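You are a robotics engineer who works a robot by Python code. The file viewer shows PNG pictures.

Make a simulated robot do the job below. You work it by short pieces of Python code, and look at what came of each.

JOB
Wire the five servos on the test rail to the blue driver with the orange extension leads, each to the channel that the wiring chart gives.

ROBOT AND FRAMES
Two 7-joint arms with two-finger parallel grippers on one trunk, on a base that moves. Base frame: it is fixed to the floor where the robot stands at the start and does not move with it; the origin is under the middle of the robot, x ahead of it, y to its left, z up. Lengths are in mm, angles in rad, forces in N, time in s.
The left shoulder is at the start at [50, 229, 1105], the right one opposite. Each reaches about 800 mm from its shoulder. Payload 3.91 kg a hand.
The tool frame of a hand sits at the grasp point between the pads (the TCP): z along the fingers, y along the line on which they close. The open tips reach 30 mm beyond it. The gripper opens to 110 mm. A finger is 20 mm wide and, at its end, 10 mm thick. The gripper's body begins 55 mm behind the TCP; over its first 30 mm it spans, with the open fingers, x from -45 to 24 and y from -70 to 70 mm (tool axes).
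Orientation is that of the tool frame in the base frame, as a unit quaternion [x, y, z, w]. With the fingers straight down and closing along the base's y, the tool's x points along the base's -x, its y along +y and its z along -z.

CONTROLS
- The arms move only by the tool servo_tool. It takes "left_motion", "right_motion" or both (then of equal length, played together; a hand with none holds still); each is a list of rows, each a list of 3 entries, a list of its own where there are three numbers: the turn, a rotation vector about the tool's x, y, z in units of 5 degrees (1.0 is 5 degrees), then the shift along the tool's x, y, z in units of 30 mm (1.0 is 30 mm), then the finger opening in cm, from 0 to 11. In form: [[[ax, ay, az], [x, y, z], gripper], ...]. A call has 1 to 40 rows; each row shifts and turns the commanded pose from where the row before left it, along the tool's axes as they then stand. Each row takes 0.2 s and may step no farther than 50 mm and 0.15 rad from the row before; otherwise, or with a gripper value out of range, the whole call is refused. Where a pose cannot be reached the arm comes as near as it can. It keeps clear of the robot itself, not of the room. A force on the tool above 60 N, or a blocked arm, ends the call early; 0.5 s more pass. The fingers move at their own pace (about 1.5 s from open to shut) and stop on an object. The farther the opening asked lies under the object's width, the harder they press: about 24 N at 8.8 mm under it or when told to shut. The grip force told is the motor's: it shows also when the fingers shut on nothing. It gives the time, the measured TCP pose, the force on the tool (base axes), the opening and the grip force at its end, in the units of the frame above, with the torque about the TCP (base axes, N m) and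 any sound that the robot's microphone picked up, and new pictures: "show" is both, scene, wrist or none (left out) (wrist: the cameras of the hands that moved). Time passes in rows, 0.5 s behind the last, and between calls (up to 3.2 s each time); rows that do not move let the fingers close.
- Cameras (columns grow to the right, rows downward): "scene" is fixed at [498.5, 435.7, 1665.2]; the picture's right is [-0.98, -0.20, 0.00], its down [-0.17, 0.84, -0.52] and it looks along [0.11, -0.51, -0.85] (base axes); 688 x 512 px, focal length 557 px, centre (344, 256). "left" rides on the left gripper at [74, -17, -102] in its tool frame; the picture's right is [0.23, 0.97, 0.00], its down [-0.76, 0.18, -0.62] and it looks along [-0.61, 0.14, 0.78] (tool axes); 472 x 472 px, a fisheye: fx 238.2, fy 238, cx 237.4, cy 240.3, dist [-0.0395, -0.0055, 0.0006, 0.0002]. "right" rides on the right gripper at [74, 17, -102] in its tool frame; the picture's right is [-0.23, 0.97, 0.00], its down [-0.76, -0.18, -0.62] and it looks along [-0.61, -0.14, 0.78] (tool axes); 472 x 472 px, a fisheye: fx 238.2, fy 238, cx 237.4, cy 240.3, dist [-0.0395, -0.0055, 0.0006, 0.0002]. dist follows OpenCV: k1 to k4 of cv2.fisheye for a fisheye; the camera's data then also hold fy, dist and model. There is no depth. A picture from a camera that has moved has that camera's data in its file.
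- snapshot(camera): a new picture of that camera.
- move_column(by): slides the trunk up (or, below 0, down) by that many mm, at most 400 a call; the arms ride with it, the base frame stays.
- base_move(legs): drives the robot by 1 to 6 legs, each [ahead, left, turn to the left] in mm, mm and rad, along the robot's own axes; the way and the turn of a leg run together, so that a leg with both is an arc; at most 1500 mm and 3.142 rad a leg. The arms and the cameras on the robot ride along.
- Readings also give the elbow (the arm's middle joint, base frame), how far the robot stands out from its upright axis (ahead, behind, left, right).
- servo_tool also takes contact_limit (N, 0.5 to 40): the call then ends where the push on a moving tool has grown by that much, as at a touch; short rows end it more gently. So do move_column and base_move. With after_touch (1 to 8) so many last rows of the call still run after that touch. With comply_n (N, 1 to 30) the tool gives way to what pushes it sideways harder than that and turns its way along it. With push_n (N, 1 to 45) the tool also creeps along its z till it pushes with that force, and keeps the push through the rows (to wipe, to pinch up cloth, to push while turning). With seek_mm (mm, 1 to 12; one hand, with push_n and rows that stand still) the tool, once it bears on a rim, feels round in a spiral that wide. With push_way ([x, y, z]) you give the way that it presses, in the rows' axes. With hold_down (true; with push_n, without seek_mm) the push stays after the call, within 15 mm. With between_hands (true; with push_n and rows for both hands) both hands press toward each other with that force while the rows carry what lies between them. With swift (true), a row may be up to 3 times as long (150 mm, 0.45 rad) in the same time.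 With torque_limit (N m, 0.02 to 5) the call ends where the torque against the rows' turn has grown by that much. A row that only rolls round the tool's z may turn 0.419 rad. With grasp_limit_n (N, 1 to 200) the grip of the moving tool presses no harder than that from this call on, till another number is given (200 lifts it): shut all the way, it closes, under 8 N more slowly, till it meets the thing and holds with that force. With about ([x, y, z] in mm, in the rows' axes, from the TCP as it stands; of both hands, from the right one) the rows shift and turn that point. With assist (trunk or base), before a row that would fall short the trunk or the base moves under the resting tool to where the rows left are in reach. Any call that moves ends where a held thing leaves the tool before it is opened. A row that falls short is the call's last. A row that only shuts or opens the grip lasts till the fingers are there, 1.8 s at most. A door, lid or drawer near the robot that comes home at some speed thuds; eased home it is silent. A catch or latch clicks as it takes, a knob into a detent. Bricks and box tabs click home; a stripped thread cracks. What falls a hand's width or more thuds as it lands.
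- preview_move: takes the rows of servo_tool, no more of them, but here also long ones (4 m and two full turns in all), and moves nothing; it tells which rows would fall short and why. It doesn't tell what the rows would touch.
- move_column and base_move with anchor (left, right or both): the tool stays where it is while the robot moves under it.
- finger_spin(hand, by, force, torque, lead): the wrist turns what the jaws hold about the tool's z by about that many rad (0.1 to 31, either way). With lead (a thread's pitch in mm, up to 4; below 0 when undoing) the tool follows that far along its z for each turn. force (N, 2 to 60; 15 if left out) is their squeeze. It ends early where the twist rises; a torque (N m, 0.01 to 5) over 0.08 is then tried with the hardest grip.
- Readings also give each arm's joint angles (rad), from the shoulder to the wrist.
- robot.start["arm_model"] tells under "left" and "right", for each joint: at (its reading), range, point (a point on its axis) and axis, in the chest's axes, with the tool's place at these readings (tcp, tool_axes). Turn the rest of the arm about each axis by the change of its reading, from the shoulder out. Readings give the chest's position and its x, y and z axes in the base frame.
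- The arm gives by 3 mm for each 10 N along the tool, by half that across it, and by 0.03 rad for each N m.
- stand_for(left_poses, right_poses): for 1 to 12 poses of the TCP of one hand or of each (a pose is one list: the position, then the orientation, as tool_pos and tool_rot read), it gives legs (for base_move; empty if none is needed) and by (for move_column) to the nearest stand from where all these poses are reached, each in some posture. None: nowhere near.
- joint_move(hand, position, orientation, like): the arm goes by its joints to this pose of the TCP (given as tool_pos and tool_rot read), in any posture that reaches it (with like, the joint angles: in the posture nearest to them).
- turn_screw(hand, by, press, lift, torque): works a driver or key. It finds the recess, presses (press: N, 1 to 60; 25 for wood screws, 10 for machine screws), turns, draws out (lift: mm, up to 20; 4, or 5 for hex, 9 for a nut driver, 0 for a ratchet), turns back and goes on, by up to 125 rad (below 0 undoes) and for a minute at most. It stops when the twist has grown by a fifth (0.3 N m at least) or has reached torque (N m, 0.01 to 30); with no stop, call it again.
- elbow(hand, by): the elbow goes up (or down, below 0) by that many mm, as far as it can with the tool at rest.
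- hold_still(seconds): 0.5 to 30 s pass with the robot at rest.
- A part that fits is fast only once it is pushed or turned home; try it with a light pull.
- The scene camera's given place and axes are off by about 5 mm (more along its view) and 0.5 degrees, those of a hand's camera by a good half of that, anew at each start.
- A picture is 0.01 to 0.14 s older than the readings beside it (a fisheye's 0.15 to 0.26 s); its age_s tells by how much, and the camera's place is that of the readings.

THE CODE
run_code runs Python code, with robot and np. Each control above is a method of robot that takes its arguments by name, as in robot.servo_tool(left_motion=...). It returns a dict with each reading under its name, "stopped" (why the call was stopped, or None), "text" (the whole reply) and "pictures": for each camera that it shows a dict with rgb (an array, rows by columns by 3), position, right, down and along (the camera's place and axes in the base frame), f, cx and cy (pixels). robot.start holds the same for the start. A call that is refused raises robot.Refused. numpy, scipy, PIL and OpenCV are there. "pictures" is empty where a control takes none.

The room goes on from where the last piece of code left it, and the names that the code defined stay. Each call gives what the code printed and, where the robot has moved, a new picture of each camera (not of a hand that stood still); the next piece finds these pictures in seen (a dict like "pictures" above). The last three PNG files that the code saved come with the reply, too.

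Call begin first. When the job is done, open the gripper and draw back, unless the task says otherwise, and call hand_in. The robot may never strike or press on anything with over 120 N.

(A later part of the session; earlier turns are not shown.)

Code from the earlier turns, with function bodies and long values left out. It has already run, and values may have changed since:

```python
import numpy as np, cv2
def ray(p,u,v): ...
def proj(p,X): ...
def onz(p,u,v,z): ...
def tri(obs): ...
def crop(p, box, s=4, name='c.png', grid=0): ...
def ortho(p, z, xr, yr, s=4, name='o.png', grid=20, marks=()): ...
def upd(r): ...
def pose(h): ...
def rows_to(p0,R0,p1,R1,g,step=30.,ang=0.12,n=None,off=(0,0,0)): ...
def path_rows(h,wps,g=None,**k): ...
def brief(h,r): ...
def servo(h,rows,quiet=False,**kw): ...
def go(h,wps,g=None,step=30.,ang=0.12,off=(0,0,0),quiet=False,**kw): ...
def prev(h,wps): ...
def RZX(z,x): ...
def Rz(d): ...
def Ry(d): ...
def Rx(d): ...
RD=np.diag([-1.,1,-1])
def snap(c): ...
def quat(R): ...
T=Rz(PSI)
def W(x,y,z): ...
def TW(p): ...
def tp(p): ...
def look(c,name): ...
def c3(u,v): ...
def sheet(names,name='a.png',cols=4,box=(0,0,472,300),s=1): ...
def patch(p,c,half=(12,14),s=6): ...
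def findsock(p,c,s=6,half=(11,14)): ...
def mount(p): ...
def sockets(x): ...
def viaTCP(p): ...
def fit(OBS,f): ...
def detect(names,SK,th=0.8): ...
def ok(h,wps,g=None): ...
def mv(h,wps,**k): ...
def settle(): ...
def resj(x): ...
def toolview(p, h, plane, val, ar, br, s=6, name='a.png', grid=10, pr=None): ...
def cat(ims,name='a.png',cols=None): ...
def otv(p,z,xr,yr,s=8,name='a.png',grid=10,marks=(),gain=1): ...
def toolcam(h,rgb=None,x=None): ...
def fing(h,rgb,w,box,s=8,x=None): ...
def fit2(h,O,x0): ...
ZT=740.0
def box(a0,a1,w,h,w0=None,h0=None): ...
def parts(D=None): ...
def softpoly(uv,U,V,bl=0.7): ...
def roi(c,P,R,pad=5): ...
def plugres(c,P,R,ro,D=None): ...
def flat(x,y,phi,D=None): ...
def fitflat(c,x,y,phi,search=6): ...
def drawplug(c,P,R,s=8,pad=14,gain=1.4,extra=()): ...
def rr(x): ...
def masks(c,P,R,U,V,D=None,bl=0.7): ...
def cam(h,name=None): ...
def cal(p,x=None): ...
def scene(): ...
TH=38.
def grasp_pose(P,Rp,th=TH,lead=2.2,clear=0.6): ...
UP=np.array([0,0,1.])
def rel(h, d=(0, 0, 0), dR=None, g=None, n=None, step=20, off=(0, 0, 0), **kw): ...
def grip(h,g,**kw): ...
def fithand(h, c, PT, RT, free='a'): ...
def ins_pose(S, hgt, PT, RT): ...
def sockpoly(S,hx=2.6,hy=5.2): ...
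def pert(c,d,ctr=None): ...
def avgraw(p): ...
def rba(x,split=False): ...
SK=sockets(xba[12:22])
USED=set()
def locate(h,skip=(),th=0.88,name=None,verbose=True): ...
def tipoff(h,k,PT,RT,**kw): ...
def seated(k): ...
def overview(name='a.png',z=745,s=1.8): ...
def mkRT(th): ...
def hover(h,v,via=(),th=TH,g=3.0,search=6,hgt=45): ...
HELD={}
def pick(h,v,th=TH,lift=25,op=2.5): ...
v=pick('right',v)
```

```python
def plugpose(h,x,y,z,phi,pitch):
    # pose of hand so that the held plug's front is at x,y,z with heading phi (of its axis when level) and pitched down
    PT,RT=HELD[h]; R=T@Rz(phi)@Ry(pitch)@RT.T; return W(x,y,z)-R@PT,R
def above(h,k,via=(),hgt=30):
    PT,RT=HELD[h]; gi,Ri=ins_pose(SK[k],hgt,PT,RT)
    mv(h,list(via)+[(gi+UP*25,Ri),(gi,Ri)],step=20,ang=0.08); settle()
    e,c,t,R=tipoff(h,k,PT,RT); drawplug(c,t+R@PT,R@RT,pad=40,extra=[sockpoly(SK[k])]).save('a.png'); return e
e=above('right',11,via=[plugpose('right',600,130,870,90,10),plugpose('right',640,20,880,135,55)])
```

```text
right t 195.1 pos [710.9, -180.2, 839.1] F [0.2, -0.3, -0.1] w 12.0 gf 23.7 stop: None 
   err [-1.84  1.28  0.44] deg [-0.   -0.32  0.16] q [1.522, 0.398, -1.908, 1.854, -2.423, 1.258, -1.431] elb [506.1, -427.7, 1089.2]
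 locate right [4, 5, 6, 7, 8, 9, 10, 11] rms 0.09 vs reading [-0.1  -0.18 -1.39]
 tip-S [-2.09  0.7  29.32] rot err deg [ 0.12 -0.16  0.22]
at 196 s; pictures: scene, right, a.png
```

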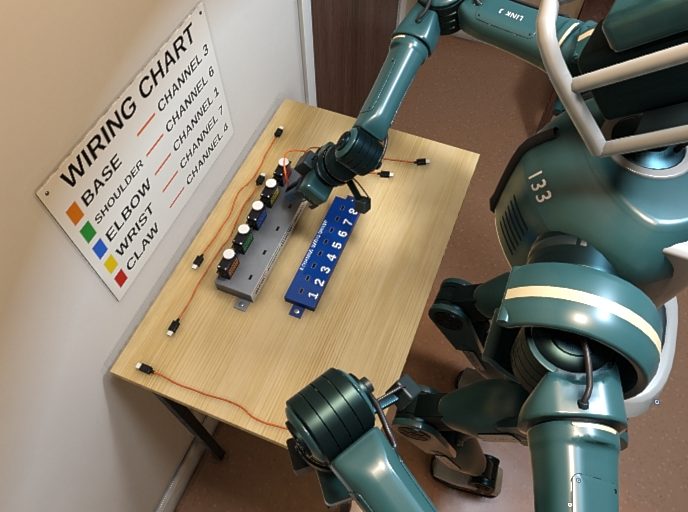

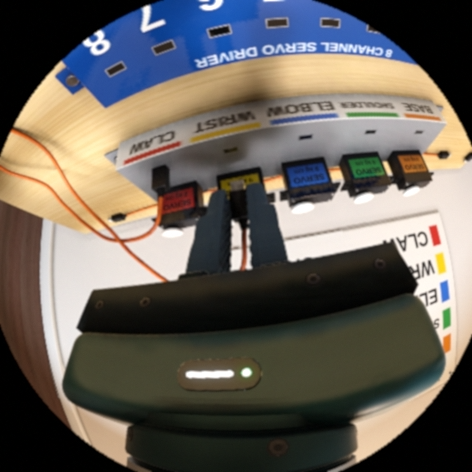

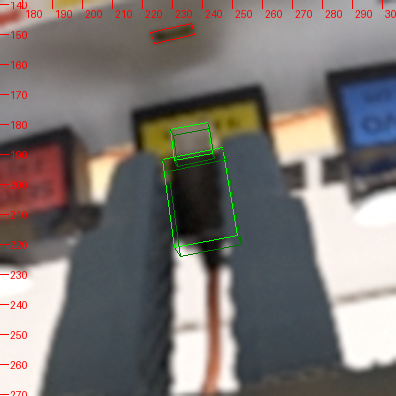

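```python
def insert(h,k):
    PT,RT=HELD[h]; ims=[]
    e,c,t,R=tipoff(h,k,PT,RT,verbose=False)
    rel(h,(-e[0],-e[1],7-e[2]),step=6,contact_limit=4,quiet=True); settle()
    e,c,t,R=tipoff(h,k,PT,RT); ims.append(drawplug(c,t+R@PT,R@RT,extra=[sockpoly(SK[k])],gain=1.8))
    for it in range(3):
        rel(h,(-e[0],-e[1],min(0,3.5-e[2])),step=3,quiet=True); settle()
        e,c,t,R=tipoff(h,k,PT,RT,skip=(k,))
        if abs(e[0])<0.6 and abs(e[1])<0.5: break
    ims.append(drawplug(c,t+R@PT,R@RT,extra=[sockpoly(SK[k])],gain=1.8))
    r=rel(h,(-e[0]*.5,-e[1]*.5,-e[2]-9),step=0.7,contact_limit=5); settle()
    e,c,t,R=tipoff(h,k,PT,RT,skip=(k,),verbose=False)
    if e[2]>-1.8:
        ims.append(drawplug(c,t+R@PT,R@RT,extra=[sockpoly(SK[k])],gain=1.8)); cat(ims); print('NOT ENTERED'); return False
    r=rel(h,(0,0,-8-e[2]-6),step=0.6,contact_limit=14); snapd='snap' in str(r.get('heard')); settle()
    e,c,t,R=tipoff(h,k,PT,RT,skip=(k,),verbose=False); ims.append(drawplug(c,t+R@PT,R@RT,extra=[sockpoly(SK[k])],gain=1.8)); cat(ims)
    print('snap',snapd,'depth',e[2]); return snapd
def pulltest(h,k,to=-2.0):
    PT,RT=HELD[h]; f=settle()[h+'_force'][2]
    for it in range(10):
        if f<to: break
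        rel(h,(0,0,np.clip((f-to+0.5)*0.2,0.5,2)),step=1,quiet=True); r=settle(); f=r[h+'_force'][2]; print('  Fz',f,r.get('heard',''),end='')
    print(); e,c,t,R=tipoff(h,k,PT,RT,skip=(k,),verbose=False); rel(h,(0,0,-0.6),quiet=True); return f,e[2]
if insert('right',11): print(pulltest('right',11))
```

```text
tip-S [-2.09  0.71 29.31] rot err deg [ 0.11 -0.15  0.22]
 locate right [3, 4, 5, 6, 7, 8, 9, 10] rms 0.10 vs reading [-1.68  0.18 -0.58]
 tip-S [ 0.92 -0.97  6.21] rot err deg [ 0.11 -0.12  0.18]
 locate right [3, 4, 5, 6, 7, 8, 9, 10] rms 0.08 vs reading [-1.06  1.18 -0.1 ]
 tip-S [0.52 0.06 4.18] rot err deg [ 0.11 -0.11  0.19]
right t 202.3 pos [713.5, -181.3, 806.1] F [0.7, 0.3, 0.5] w 12.0 gf 24.1 stop: stopped in row 15 (right hand): the force on the tool changed by as much as was asked; the commanded pose now lies on the row's line, as far along as the tool got 
 tip-S [ 0.38 -0.17 -2.56] rot err deg [-0.   -0.25  0.2 ]
right t 207.0 pos [713.0, -180.7, 800.1] F [1.8, -1.0, 9.1] w 12.0 gf 24.2 stop: None SOUND [('heard', 'snap')]
 tip-S [ 0.43 -0.11 -8.49] rot err deg [ 0.07 -1.   -0.07]
snap True depth -8.489997813063951
  Fz 3.7   Fz 3.3   Fz 0.1   Fz 0.9   Fz -0.6   Fz -1.4   Fz -2.9 
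 tip-S [ 0.32 -0.06 -8.48] rot err deg [ 0.1  -0.    0.03]
(-2.9, np.float64(-8.479983870040769))
at 215 s; pictures: scene, right, a.png
```

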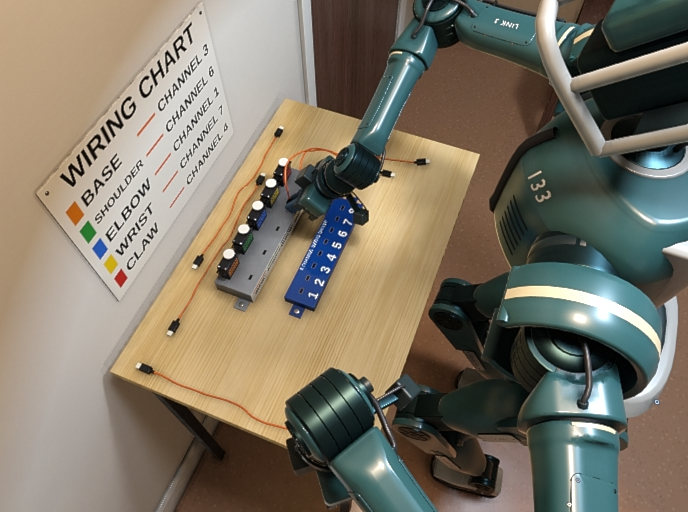

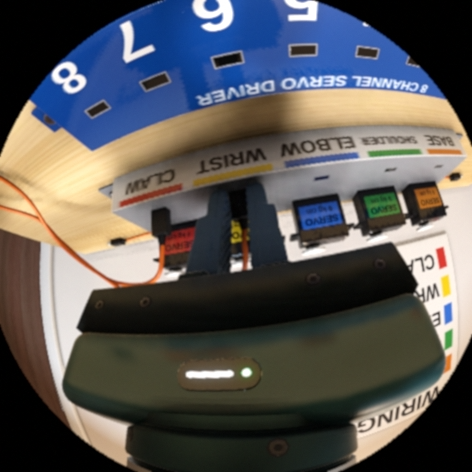

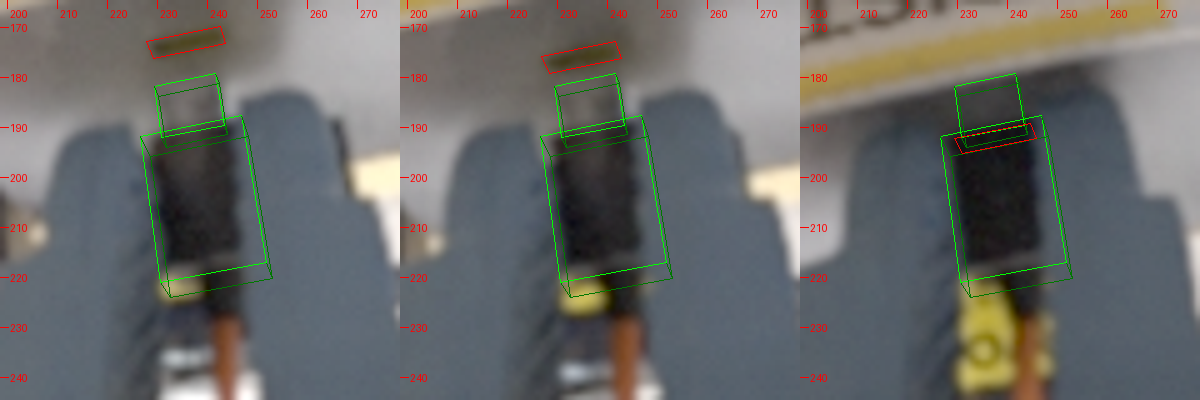

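```python
def release(h,k,op=2.1):
    grip(h,op); settle(); USED.add(k); HELD.pop(h,None)
    r=rel(h,(-30,0,38),step=8,contact_limit=4); settle()
    c,t,R=locate(h); drawplug(c,*seated(k),pad=20,gain=2).save('b.png')
release('right',11)
mv('right',[(W(630,-40,900),T@Ry(-15)@RD),(W(560,-60,930),T@RD)]); settle()
cs=overview()
```

```text
right t 215.9 pos [712.2, -181.9, 800.8] F [-0.3, -0.6, 0.2] w 20.9 gf 0.0 stop: None 
right t 218.8 pos [683.4, -177.3, 839.6] F [0.4, 0.2, 0.5] w 20.9 gf 0.0 stop: None 
 locate right [2, 3, 4, 5, 6, 7, 8, 9, 10] rms 0.08 vs reading [-1.43  0.67  0.55]
right t 221.1 pos [541.6, -155.4, 930.5] F [-0.3, 0.2, 0.3] w 20.9 gf 0.1 stop: None 
   err [0.8  1.88 0.5 ] deg [ 0.11 -0.01  0.23] q [1.635, 0.487, -1.593, 2.131, -1.517, 1.548, -1.504] elb [490.1, -451.0, 1126.5]
at 222 s; pictures: scene, right, b.png, a.png
```

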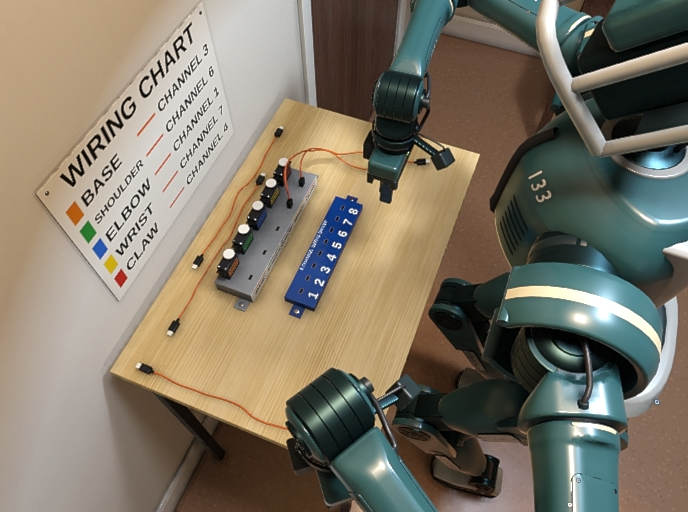

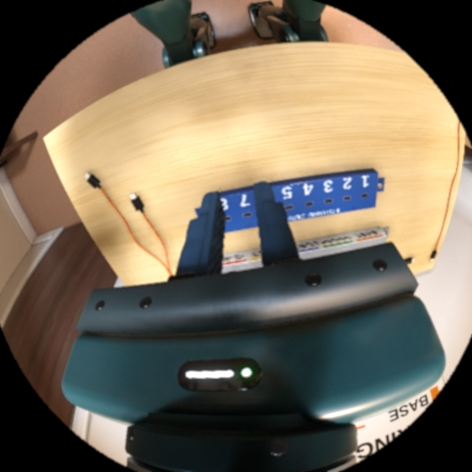

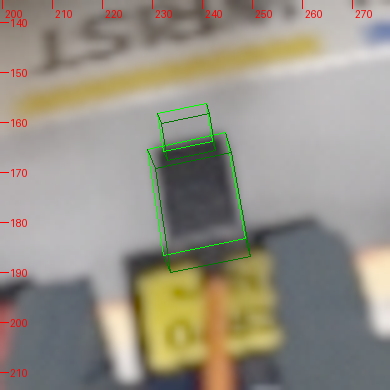

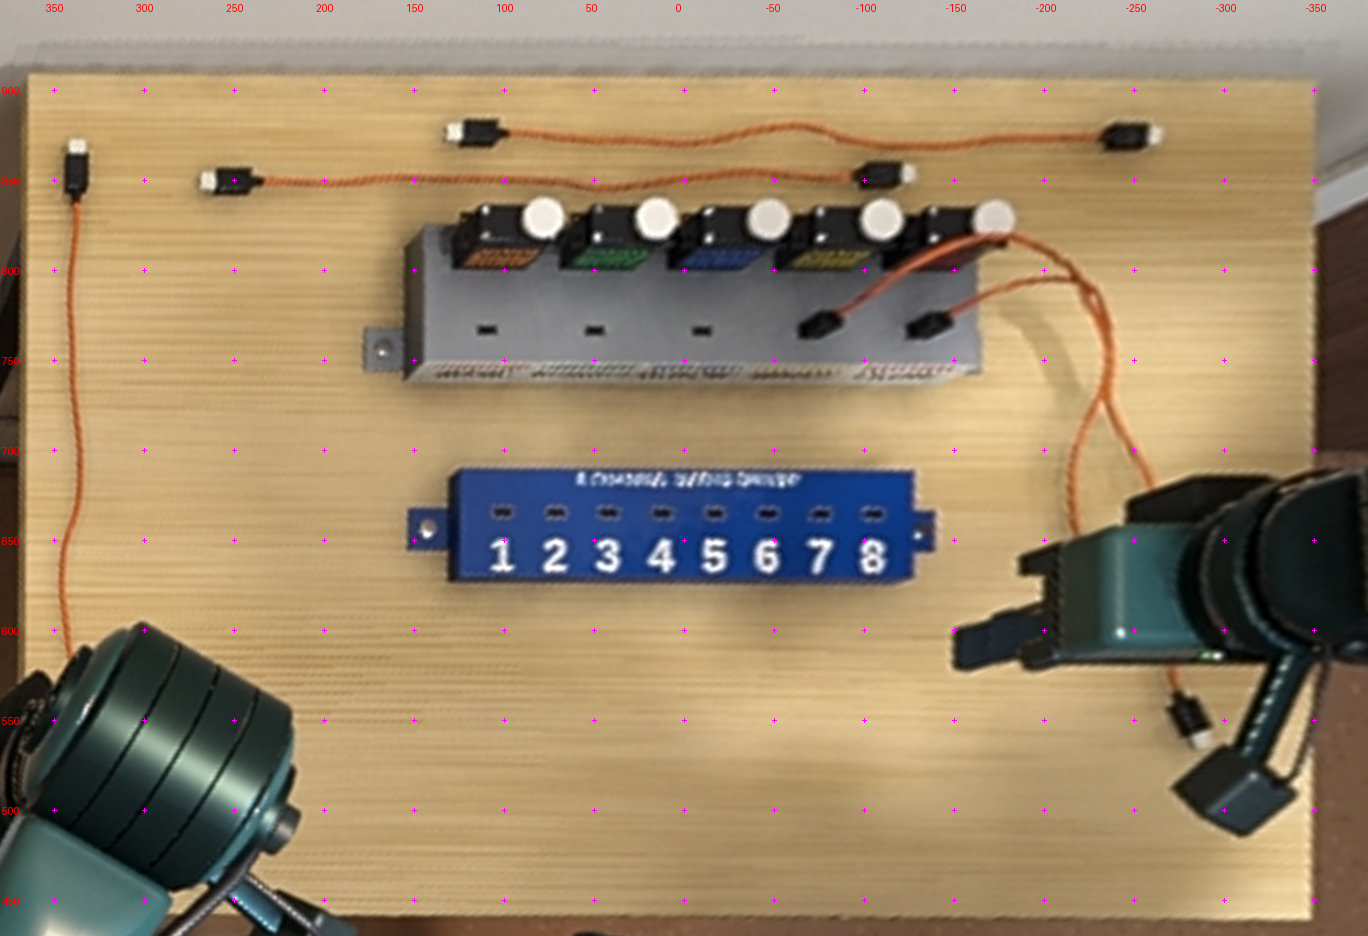

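```python
tc=toolcam('left')
for uv in((68,248),(390,295),(40,291),(408,343),(15,355),(422,400)):
    o,d=ray(tc,*uv); print(uv,[ (o+d*(x-o[0])/d[0]).round(0) for x in(18,24,30)])
def vgrasp(v,a=-10.5,clear=0.8,lean=0,flip=False):
    P,Rp=flat(*v); ax=Rp[:,0]
    R=RZX((0,0,-1),-ax if flip else ax); R=T@Ry(-lean)@T.T@R
    tip=P+a*ax; tip[2]=ZT+clear
    return tip-30*R[:,2],R
vB=np.array([850,257,90.]); gp,Rg=vgrasp(vB,lean=4); print(TW(Rg.T))
w=[(W(620,300,950),T@Rz(130)@RD),(W(740,260,900),T@Rz(220)@RD),(W(800,247,860),Rg),(gp+UP*40,Rg),(gp,Rg)]
print(ok('left',w))
```

```text
(68, 248) [array([ 18., -58., -52.]), array([ 24., -53., -57.]), array([ 30., -48., -63.])]
(390, 295) [array([ 18.,  62., -50.]), array([ 24.,  53., -55.]), array([ 30.,  44., -61.])]
(40, 291) [array([ 18., -59., -70.]), array([ 24., -54., -74.]), array([ 30., -48., -77.])]
(408, 343) [array([ 18.,  60., -73.]), array([ 24.,  52., -76.]), array([ 30.,  43., -79.])]
(15, 355) [array([ 18., -58., -92.]), array([ 24., -53., -93.]), array([ 30., -47., -93.])]
(422, 400) [array([ 18.,  59., -97.]), array([ 24.,  50., -97.]), array([ 30.,  42., -98.])]
[[ 0.    1.    0.  ]
 [ 1.   -0.    0.07]
 [ 0.07 -0.   -1.  ]]
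True
at 222 s; pictures: scene
```

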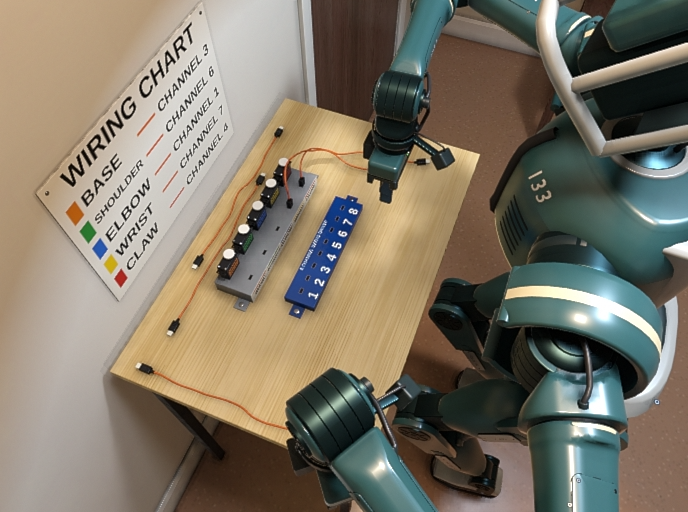

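```python
mv('right',[(W(540,-200,1000),T@Rz(-20)@RD),(W(500,-380,1020),T@Rz(-40)@RD)],quiet=True)
mv('left',w[:3],g=3.0); 
mv('left',[(gp+UP*40,Rg)],step=6,contact_limit=4); settle()
c=cam('left'); vB=fitflat(c,*vB); print(vB); drawplug(c,*flat(*vB),pad=25).save('a.png')
```

```text
left t 232.2 pos [830.7, 103.5, 857.2] F [0.1, -0.2, 0.1] w 29.8 gf 0.1 stop: None 
   err [-0.22  0.62 -2.8 ] deg [-0.2   0.36  0.35] q [1.311, 0.665, -1.325, 1.299, -1.826, 1.538, 2.185] elb [591.2, 305.7, 1043.4]
left t 235.3 pos [877.7, 93.3, 812.5] F [0.3, 0.3, -0.6] w 29.8 gf 0.1 stop: None 
   err [-0.3  -0.69  1.77] deg [ 0.53  0.05 -0.27] q [1.29, 0.475, -1.349, 0.918, -1.859, 1.431, 1.997] elb [604.2, 250.7, 1031.8]
[849.07 260.54  91.23]
at 236 s; pictures: scene, right, left, a.png
```

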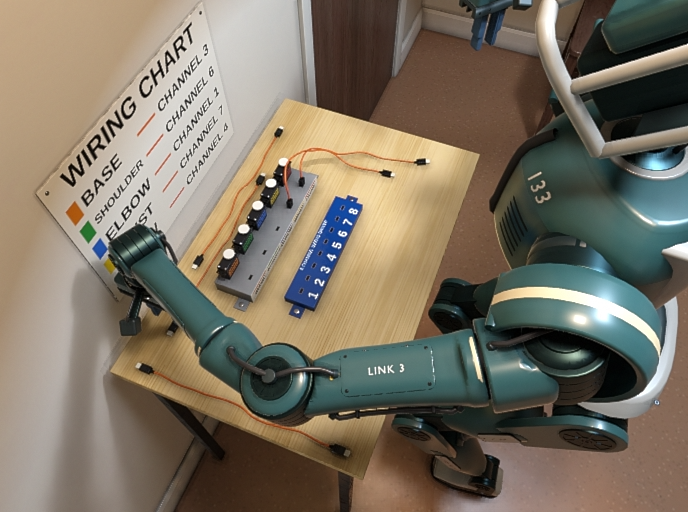

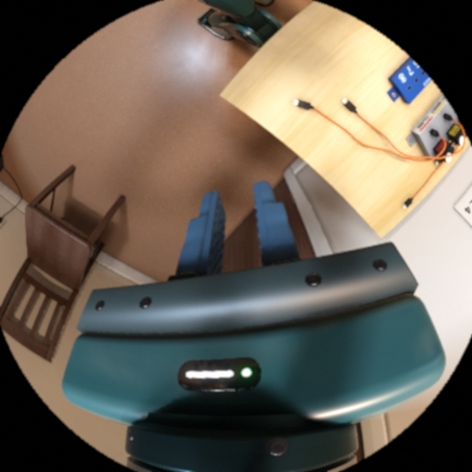

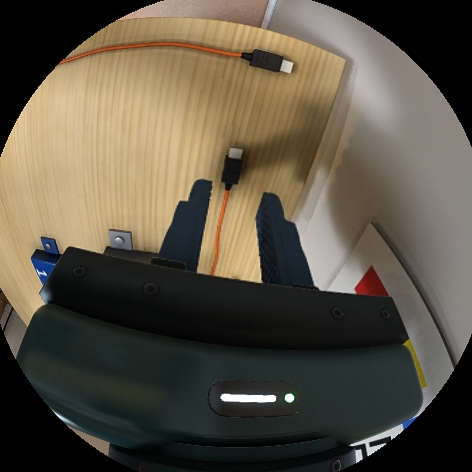

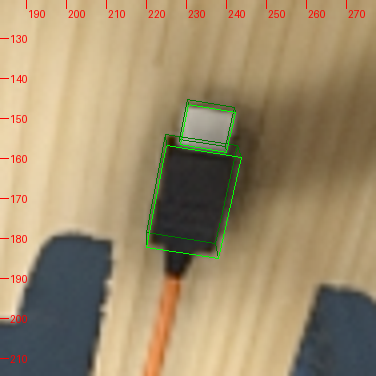

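```python
def vpick(h,v,lean=0,flip=False,op=2.5):
    gp,Rg=vgrasp(v,lean=lean,flip=flip)
    r=mv(h,[(gp+UP*10,Rg)],g=op,step=5,contact_limit=4); settle()
    if r['stopped']: raise RuntimeError('touched')
    c=cam(h); v=fitflat(c,*v,search=0); print(v); i1=drawplug(c,*flat(*v),pad=20); gp,Rg=vgrasp(v,lean=lean,flip=flip)
    go(h,[(gp+UP*6,Rg)],step=4,quiet=True)
    r=rel(h,(0,0,-12),step=1,contact_limit=2.5); settle(); t,R=pose(h); print('tip',TW(t+R@[0,0,30]))
    if not r['stopped'] or (t+R@[0,0,30])[2]>744.5: raise RuntimeError('odd height')
    grip(h,0.0); rel(h,(0,0,20),step=8); r=settle(); c=cam(h); cat([i1,crop(c,(197,150,277,230),5,None)]); return v
vB=vpick('left',vB,lean=4)
```

```text
left t 237.7 pos [878.3, 98.1, 779.3] F [0.3, -0.2, -0.1] w 24.9 gf 0.0 stop: None 
   err [ 0.38  0.51 -1.43] deg [-0.03 -0.31 -0.14] q [1.241, 0.456, -1.353, 0.859, -1.868, 1.363, 1.99] elb [607.5, 242.4, 1018.3]
[847.91 263.29  91.58]
left t 240.9 pos [877.5, 99.3, 771.2] F [-0.6, -0.7, 0.6] w 24.9 gf 0.1 stop: stopped in row 8 (left hand): the force on the tool changed by as much as was asked; the commanded pose now lies on the row's line, as far along as the tool got 
tip [848.7  251.7  741.28]
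left t 242.2 pos [877.5, 99.3, 771.2] F [-0.2, 1.1, 0.3] w 12.0 gf 24.2 stop: None 
left t 243.1 pos [878.2, 101.6, 791.5] F [1.0, -0.1, 0.1] w 12.0 gf 24.0 stop: None
at 244 s; pictures: scene, left, a.png
```

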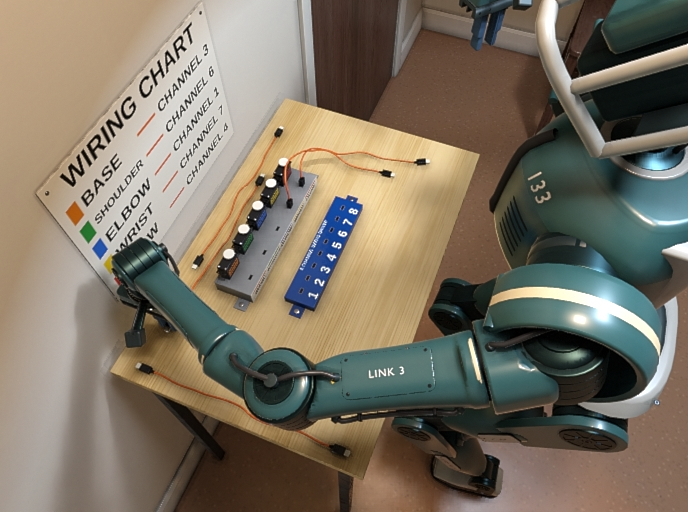

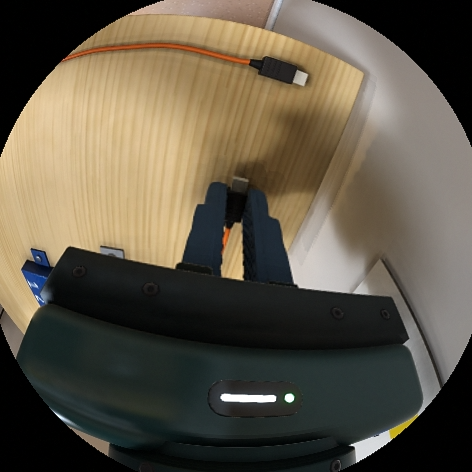

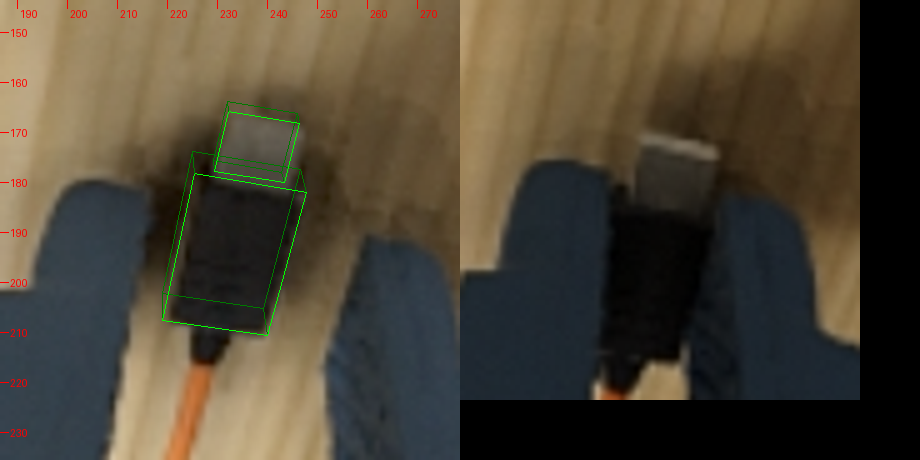

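```python
t,R=pose('left')
w=[(W(835,275,880),R),(W(815,310,980),R),(W(790,320,1040),R)]
mv('left',w,step=10,contact_limit=5); settle(); cs=scene(); crop(cs,(80,150,340,400),4,'a.png');
```

```text
left t 254.8 pos [832.2, 174.6, 1039.6] F [-0.8, -0.5, -0.1] w 12.0 gf 24.0 stop: None 
   err [-1.67 -1.9  -0.4 ] deg [0. 0. 0.] q [1.639, 0.771, -1.257, 1.253, -1.676, 1.864, 2.066] elb [580.8, 332.5, 1125.5]
at 255 s; pictures: scene, left, a.png
```

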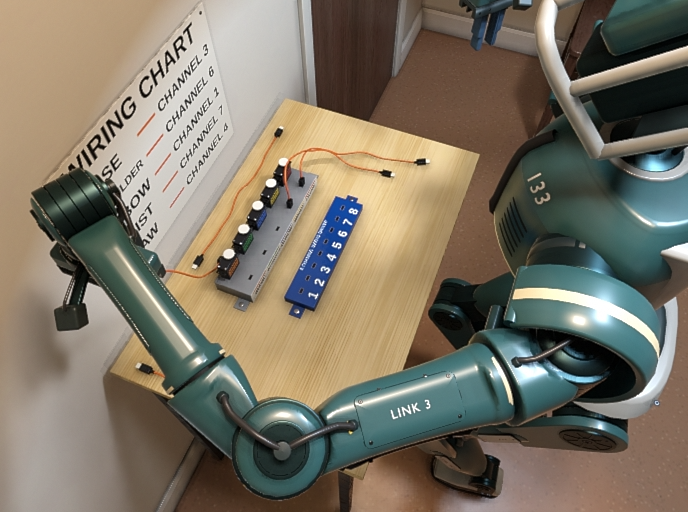

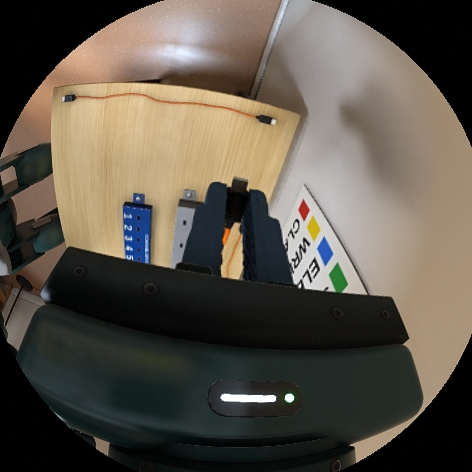

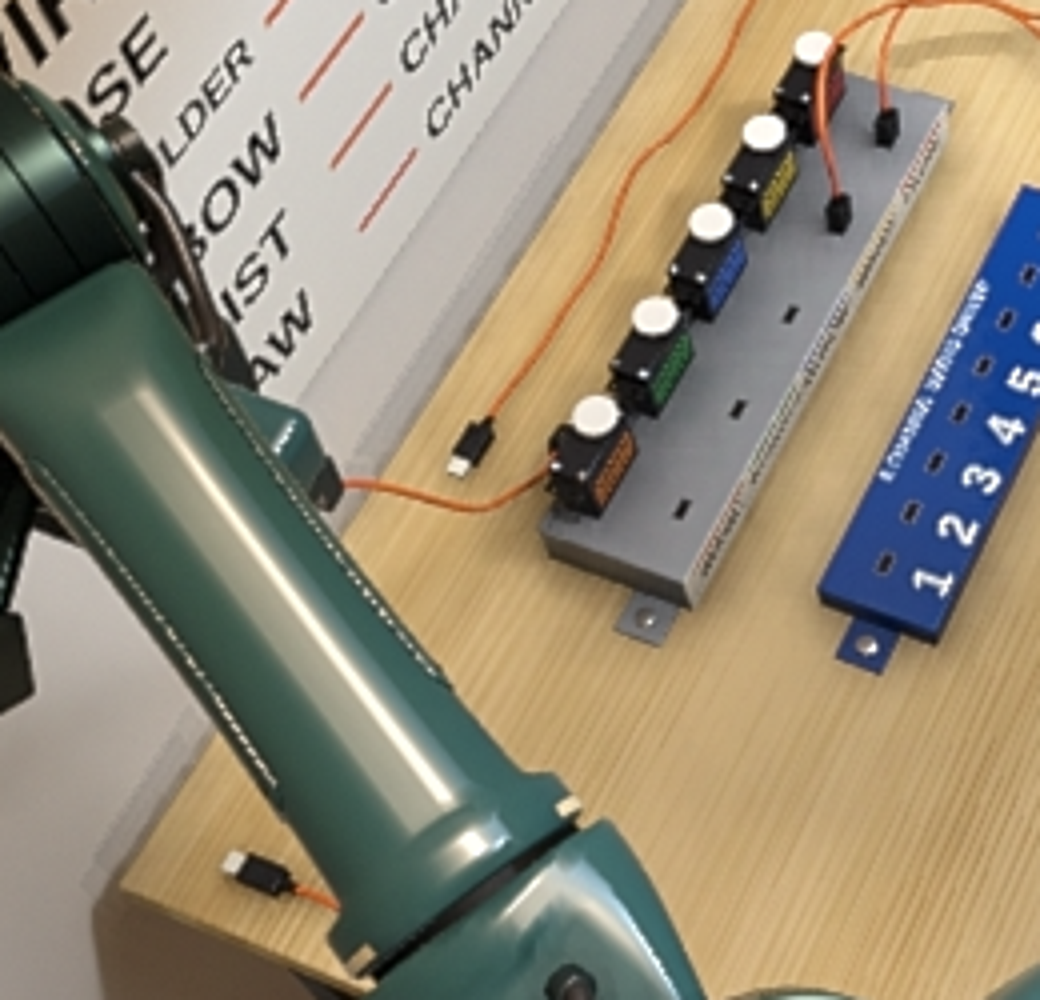

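```python
t,R=pose('left')
mv('left',[(W(800,385,1040),R)],step=10,contact_limit=5)
r=upd(robot.move_column(by=70,contact_limit=5)); print(r['stopped'],r['left_tool_pos'],r['chest position']); upd(robot.hold_still(seconds=1.5))
cs=scene(); crop(cs,(60,170,320,420),4,'a.png');
```

```text
left t 258.6 pos [853.4, 239.3, 1042.3] F [0.1, -0.2, -0.3] w 12.0 gf 23.7 stop: None 
   err [-1.72  0.56  2.3 ] deg [-0.   -0.    0.07] q [1.658, 0.808, -1.265, 1.082, -1.716, 1.854, 1.857] elb [575.5, 346.7, 1128.6]
None [853.8, 237.9, 1112.0] [226.0, -42.0, 1172.7]
at 265 s; pictures: scene, right, left, a.png
```

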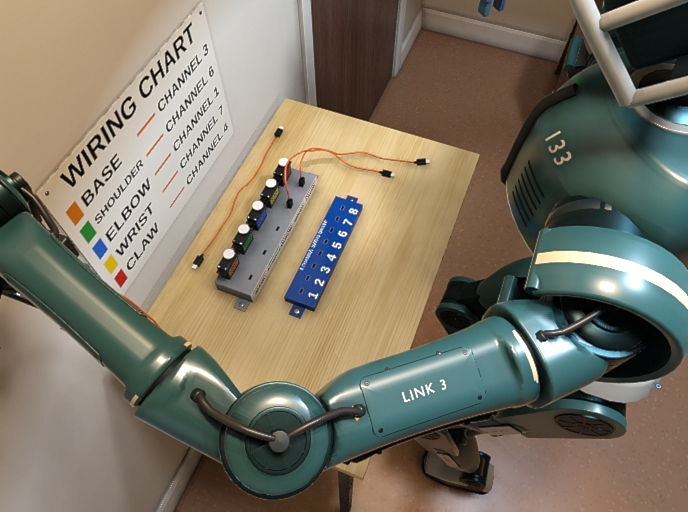

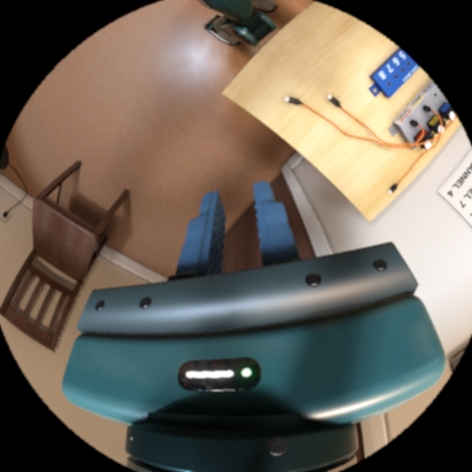

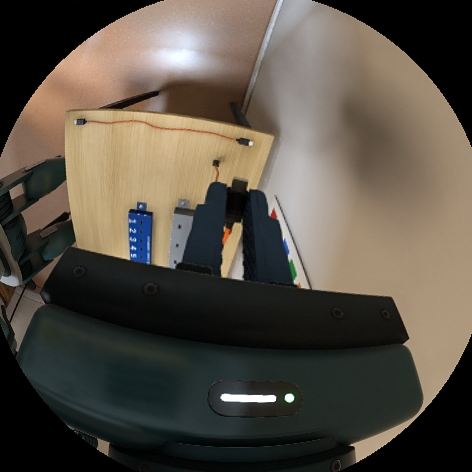

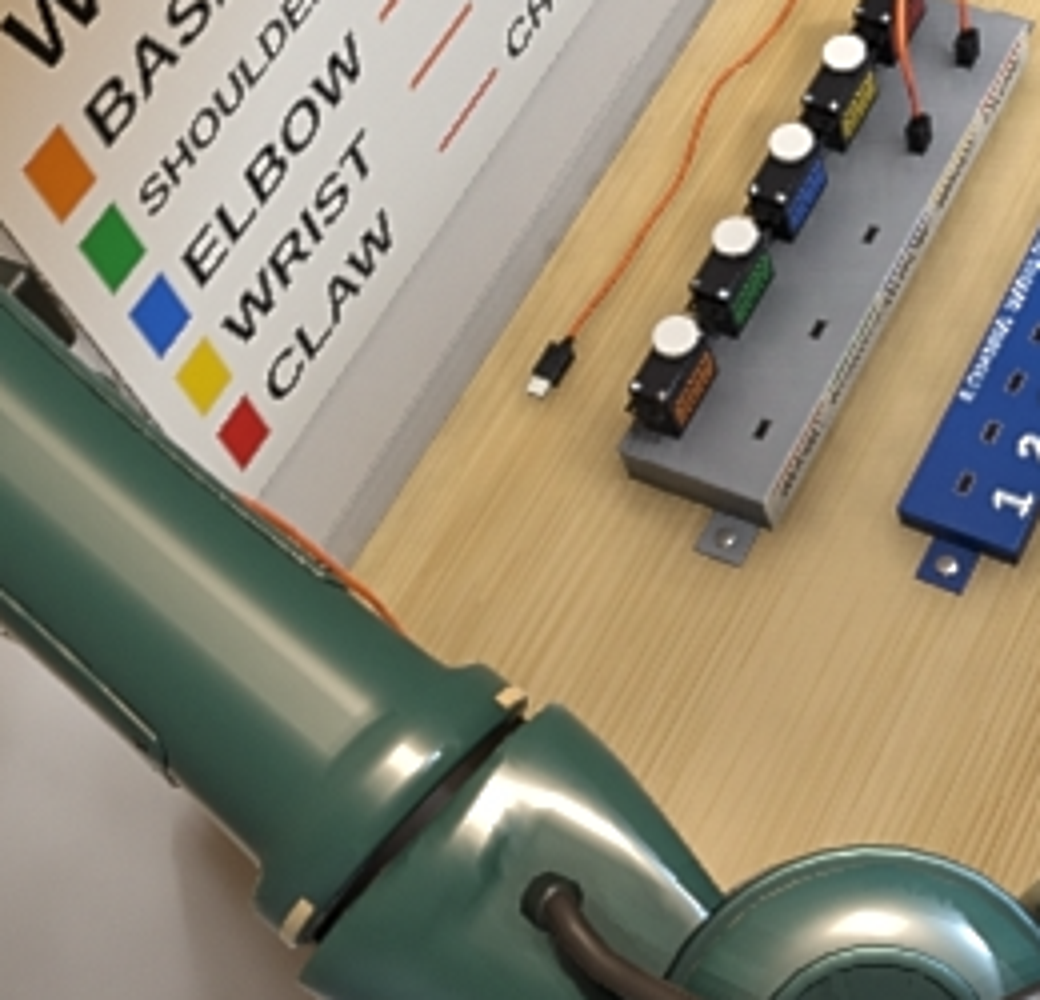

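```python
w=[(W(760,330,1120),T@Rz(265)@RD),(W(660,250,1120),T@Rz(180)@RD),(W(560,170,1120),T@Rz(115)@RD),(W(505,150,1120),T@Rz(90)@RD)]
mv('left',w,step=10,ang=0.06); upd(robot.hold_still(seconds=3))
cs=scene(); cl=cam('left'); crop(cs,(250,220,480,470),4,'a.png');
```

```text
left t 280.1 pos [524.4, 57.0, 1121.5] F [-0.8, 0.1, -0.2] w 12.0 gf 23.8 stop: None 
   err [ 0.92 -2.12  1.5 ] deg [0.01 0.16 0.28] q [1.792, 0.806, -1.227, 2.334, -1.096, 1.813, 0.052] elb [570.6, 342.7, 1230.4]
at 283 s; pictures: scene, left, a.png
```

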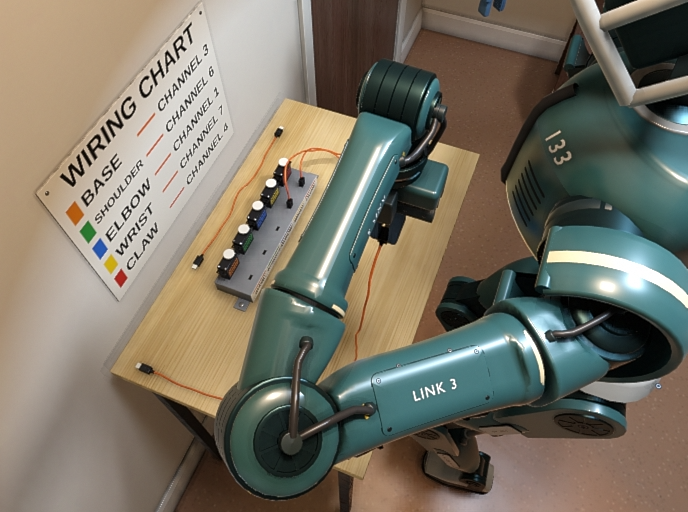

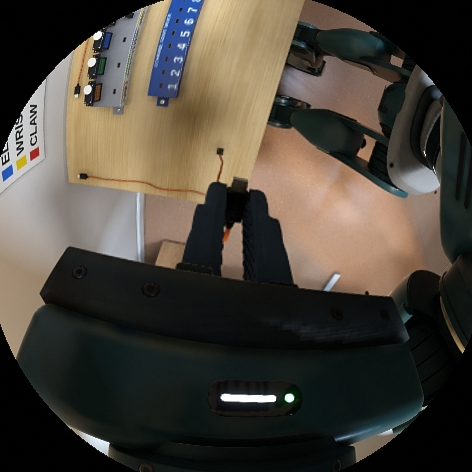

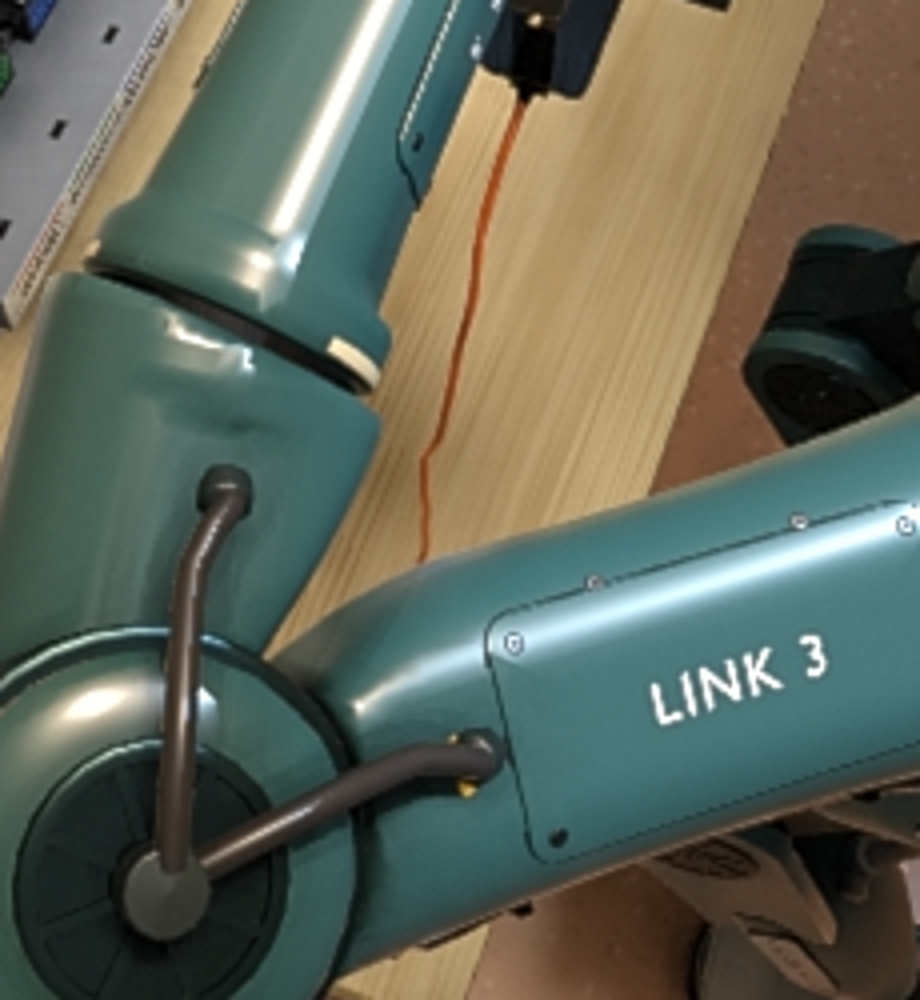

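```python
R=T@Rz(90)@RD
w=[(W(500,120,1095),R),(W(500,40,1035),R),(W(500,-50,935),R),(W(500,-110,840),R),(W(500,-140,790),R)]
mv('left',w,step=12); 
r=rel('left',(0,0,-26),step=1.2,contact_limit=2.5); rel('left',(0,0,0.5),quiet=True); grip('left',2.6); rel('left',(0,0,60),step=15)
mv('left',[(W(520,100,960),T@Rz(70)@RD),(W(450,400,1020),T@Rz(40)@RD)],quiet=True); settle(); cs=overview()
```

```text
left t 291.6 pos [468.0, -223.7, 789.8] F [-0.2, 0.0, -0.3] w 12.0 gf 24.5 stop: None 
   err [ 0.3   1.81 -0.2 ] deg [-0.09 -0.07 -0.04] q [1.222, -0.211, -1.908, 1.52, -1.915, 1.309, 0.269] elb [574.6, 43.3, 1064.1]
left t 295.6 pos [468.2, -224.3, 771.1] F [0.1, -0.3, 0.0] w 12.0 gf 23.9 stop: stopped in row 18 (left hand): the force on the tool changed by as much as was asked; the commanded pose now lies on the row's line, as far along as the tool got 
left t 296.7 pos [468.2, -224.3, 771.1] F [0.2, 0.1, -0.2] w 26.1 gf 0.0 stop: None 
left t 298.0 pos [468.5, -225.9, 832.6] F [0.8, -0.3, -0.9] w 26.1 gf 0.1 stop: None 
PREVIEW: left hand would fall short: row 9, 10, 11, 12, 13, 14 (row 9: joint 4 at its end (1 is at the shoulder); short by 6.0 mm and 0.017 rad; another posture of the arm reaches the last pose; with assist the robot looks for a place from which the rows are in reach)
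Traceback (most recent call last):
  File "code51", line 6, in <module>
    mv('left',[(W(520,100,960),T@Rz(70)@RD),(W(450,400,1020),T@Rz(40)@RD)],quiet=True); settle(); cs=overview()
    ~~^^^^^^^^^^^^^^^^^^^^^^^^^^^^^^^^^^^^^^^^^^^^^^^^^^^^^^^^^^^^^^^^^^^^^^^^^^^^^^^^
  File "code15", line 19, in mv
    if not ok(h,wps): raise RuntimeError('not in reach')
                      ^^^^^^^^^^^^^^^^^^^^^^^^^^^^^^^^^^
RuntimeError: not in reach
at 298 s; pictures: scene, left
```

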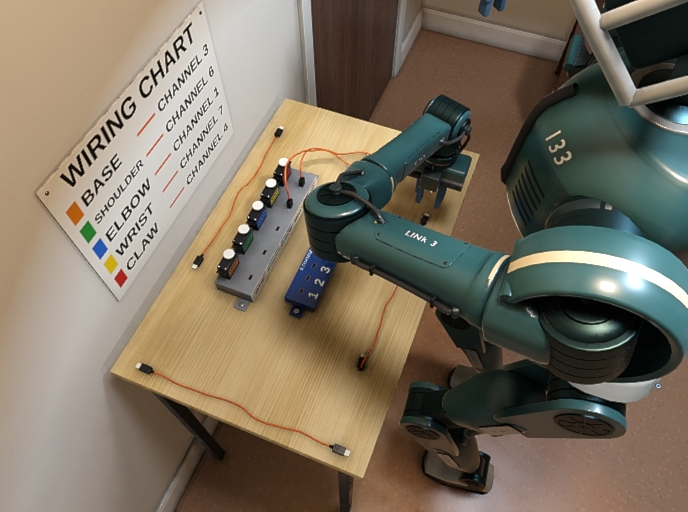

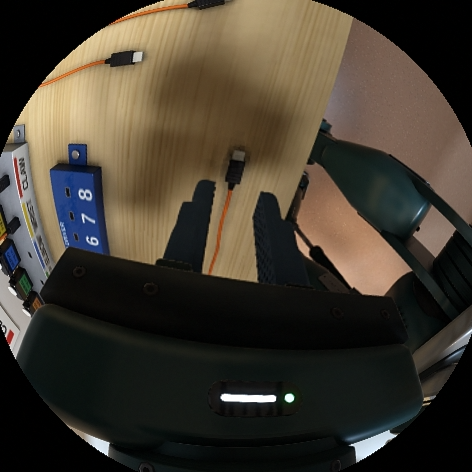

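```python
mv('left',[(W(560,100,930),T@Rz(70)@RD),(W(580,230,900),T@Rz(60)@RD)],quiet=True); settle(); c=cam('left'); 
mv('left',[(W(560,400,1000),T@Rz(40)@RD),(W(480,450,1020),T@Rz(40)@RD)],quiet=True); settle(); cs=overview()
crop(c,(230,0,472,242),4,'b.png');
```

```text
at 305 s; pictures: scene, left, a.png, b.png
```

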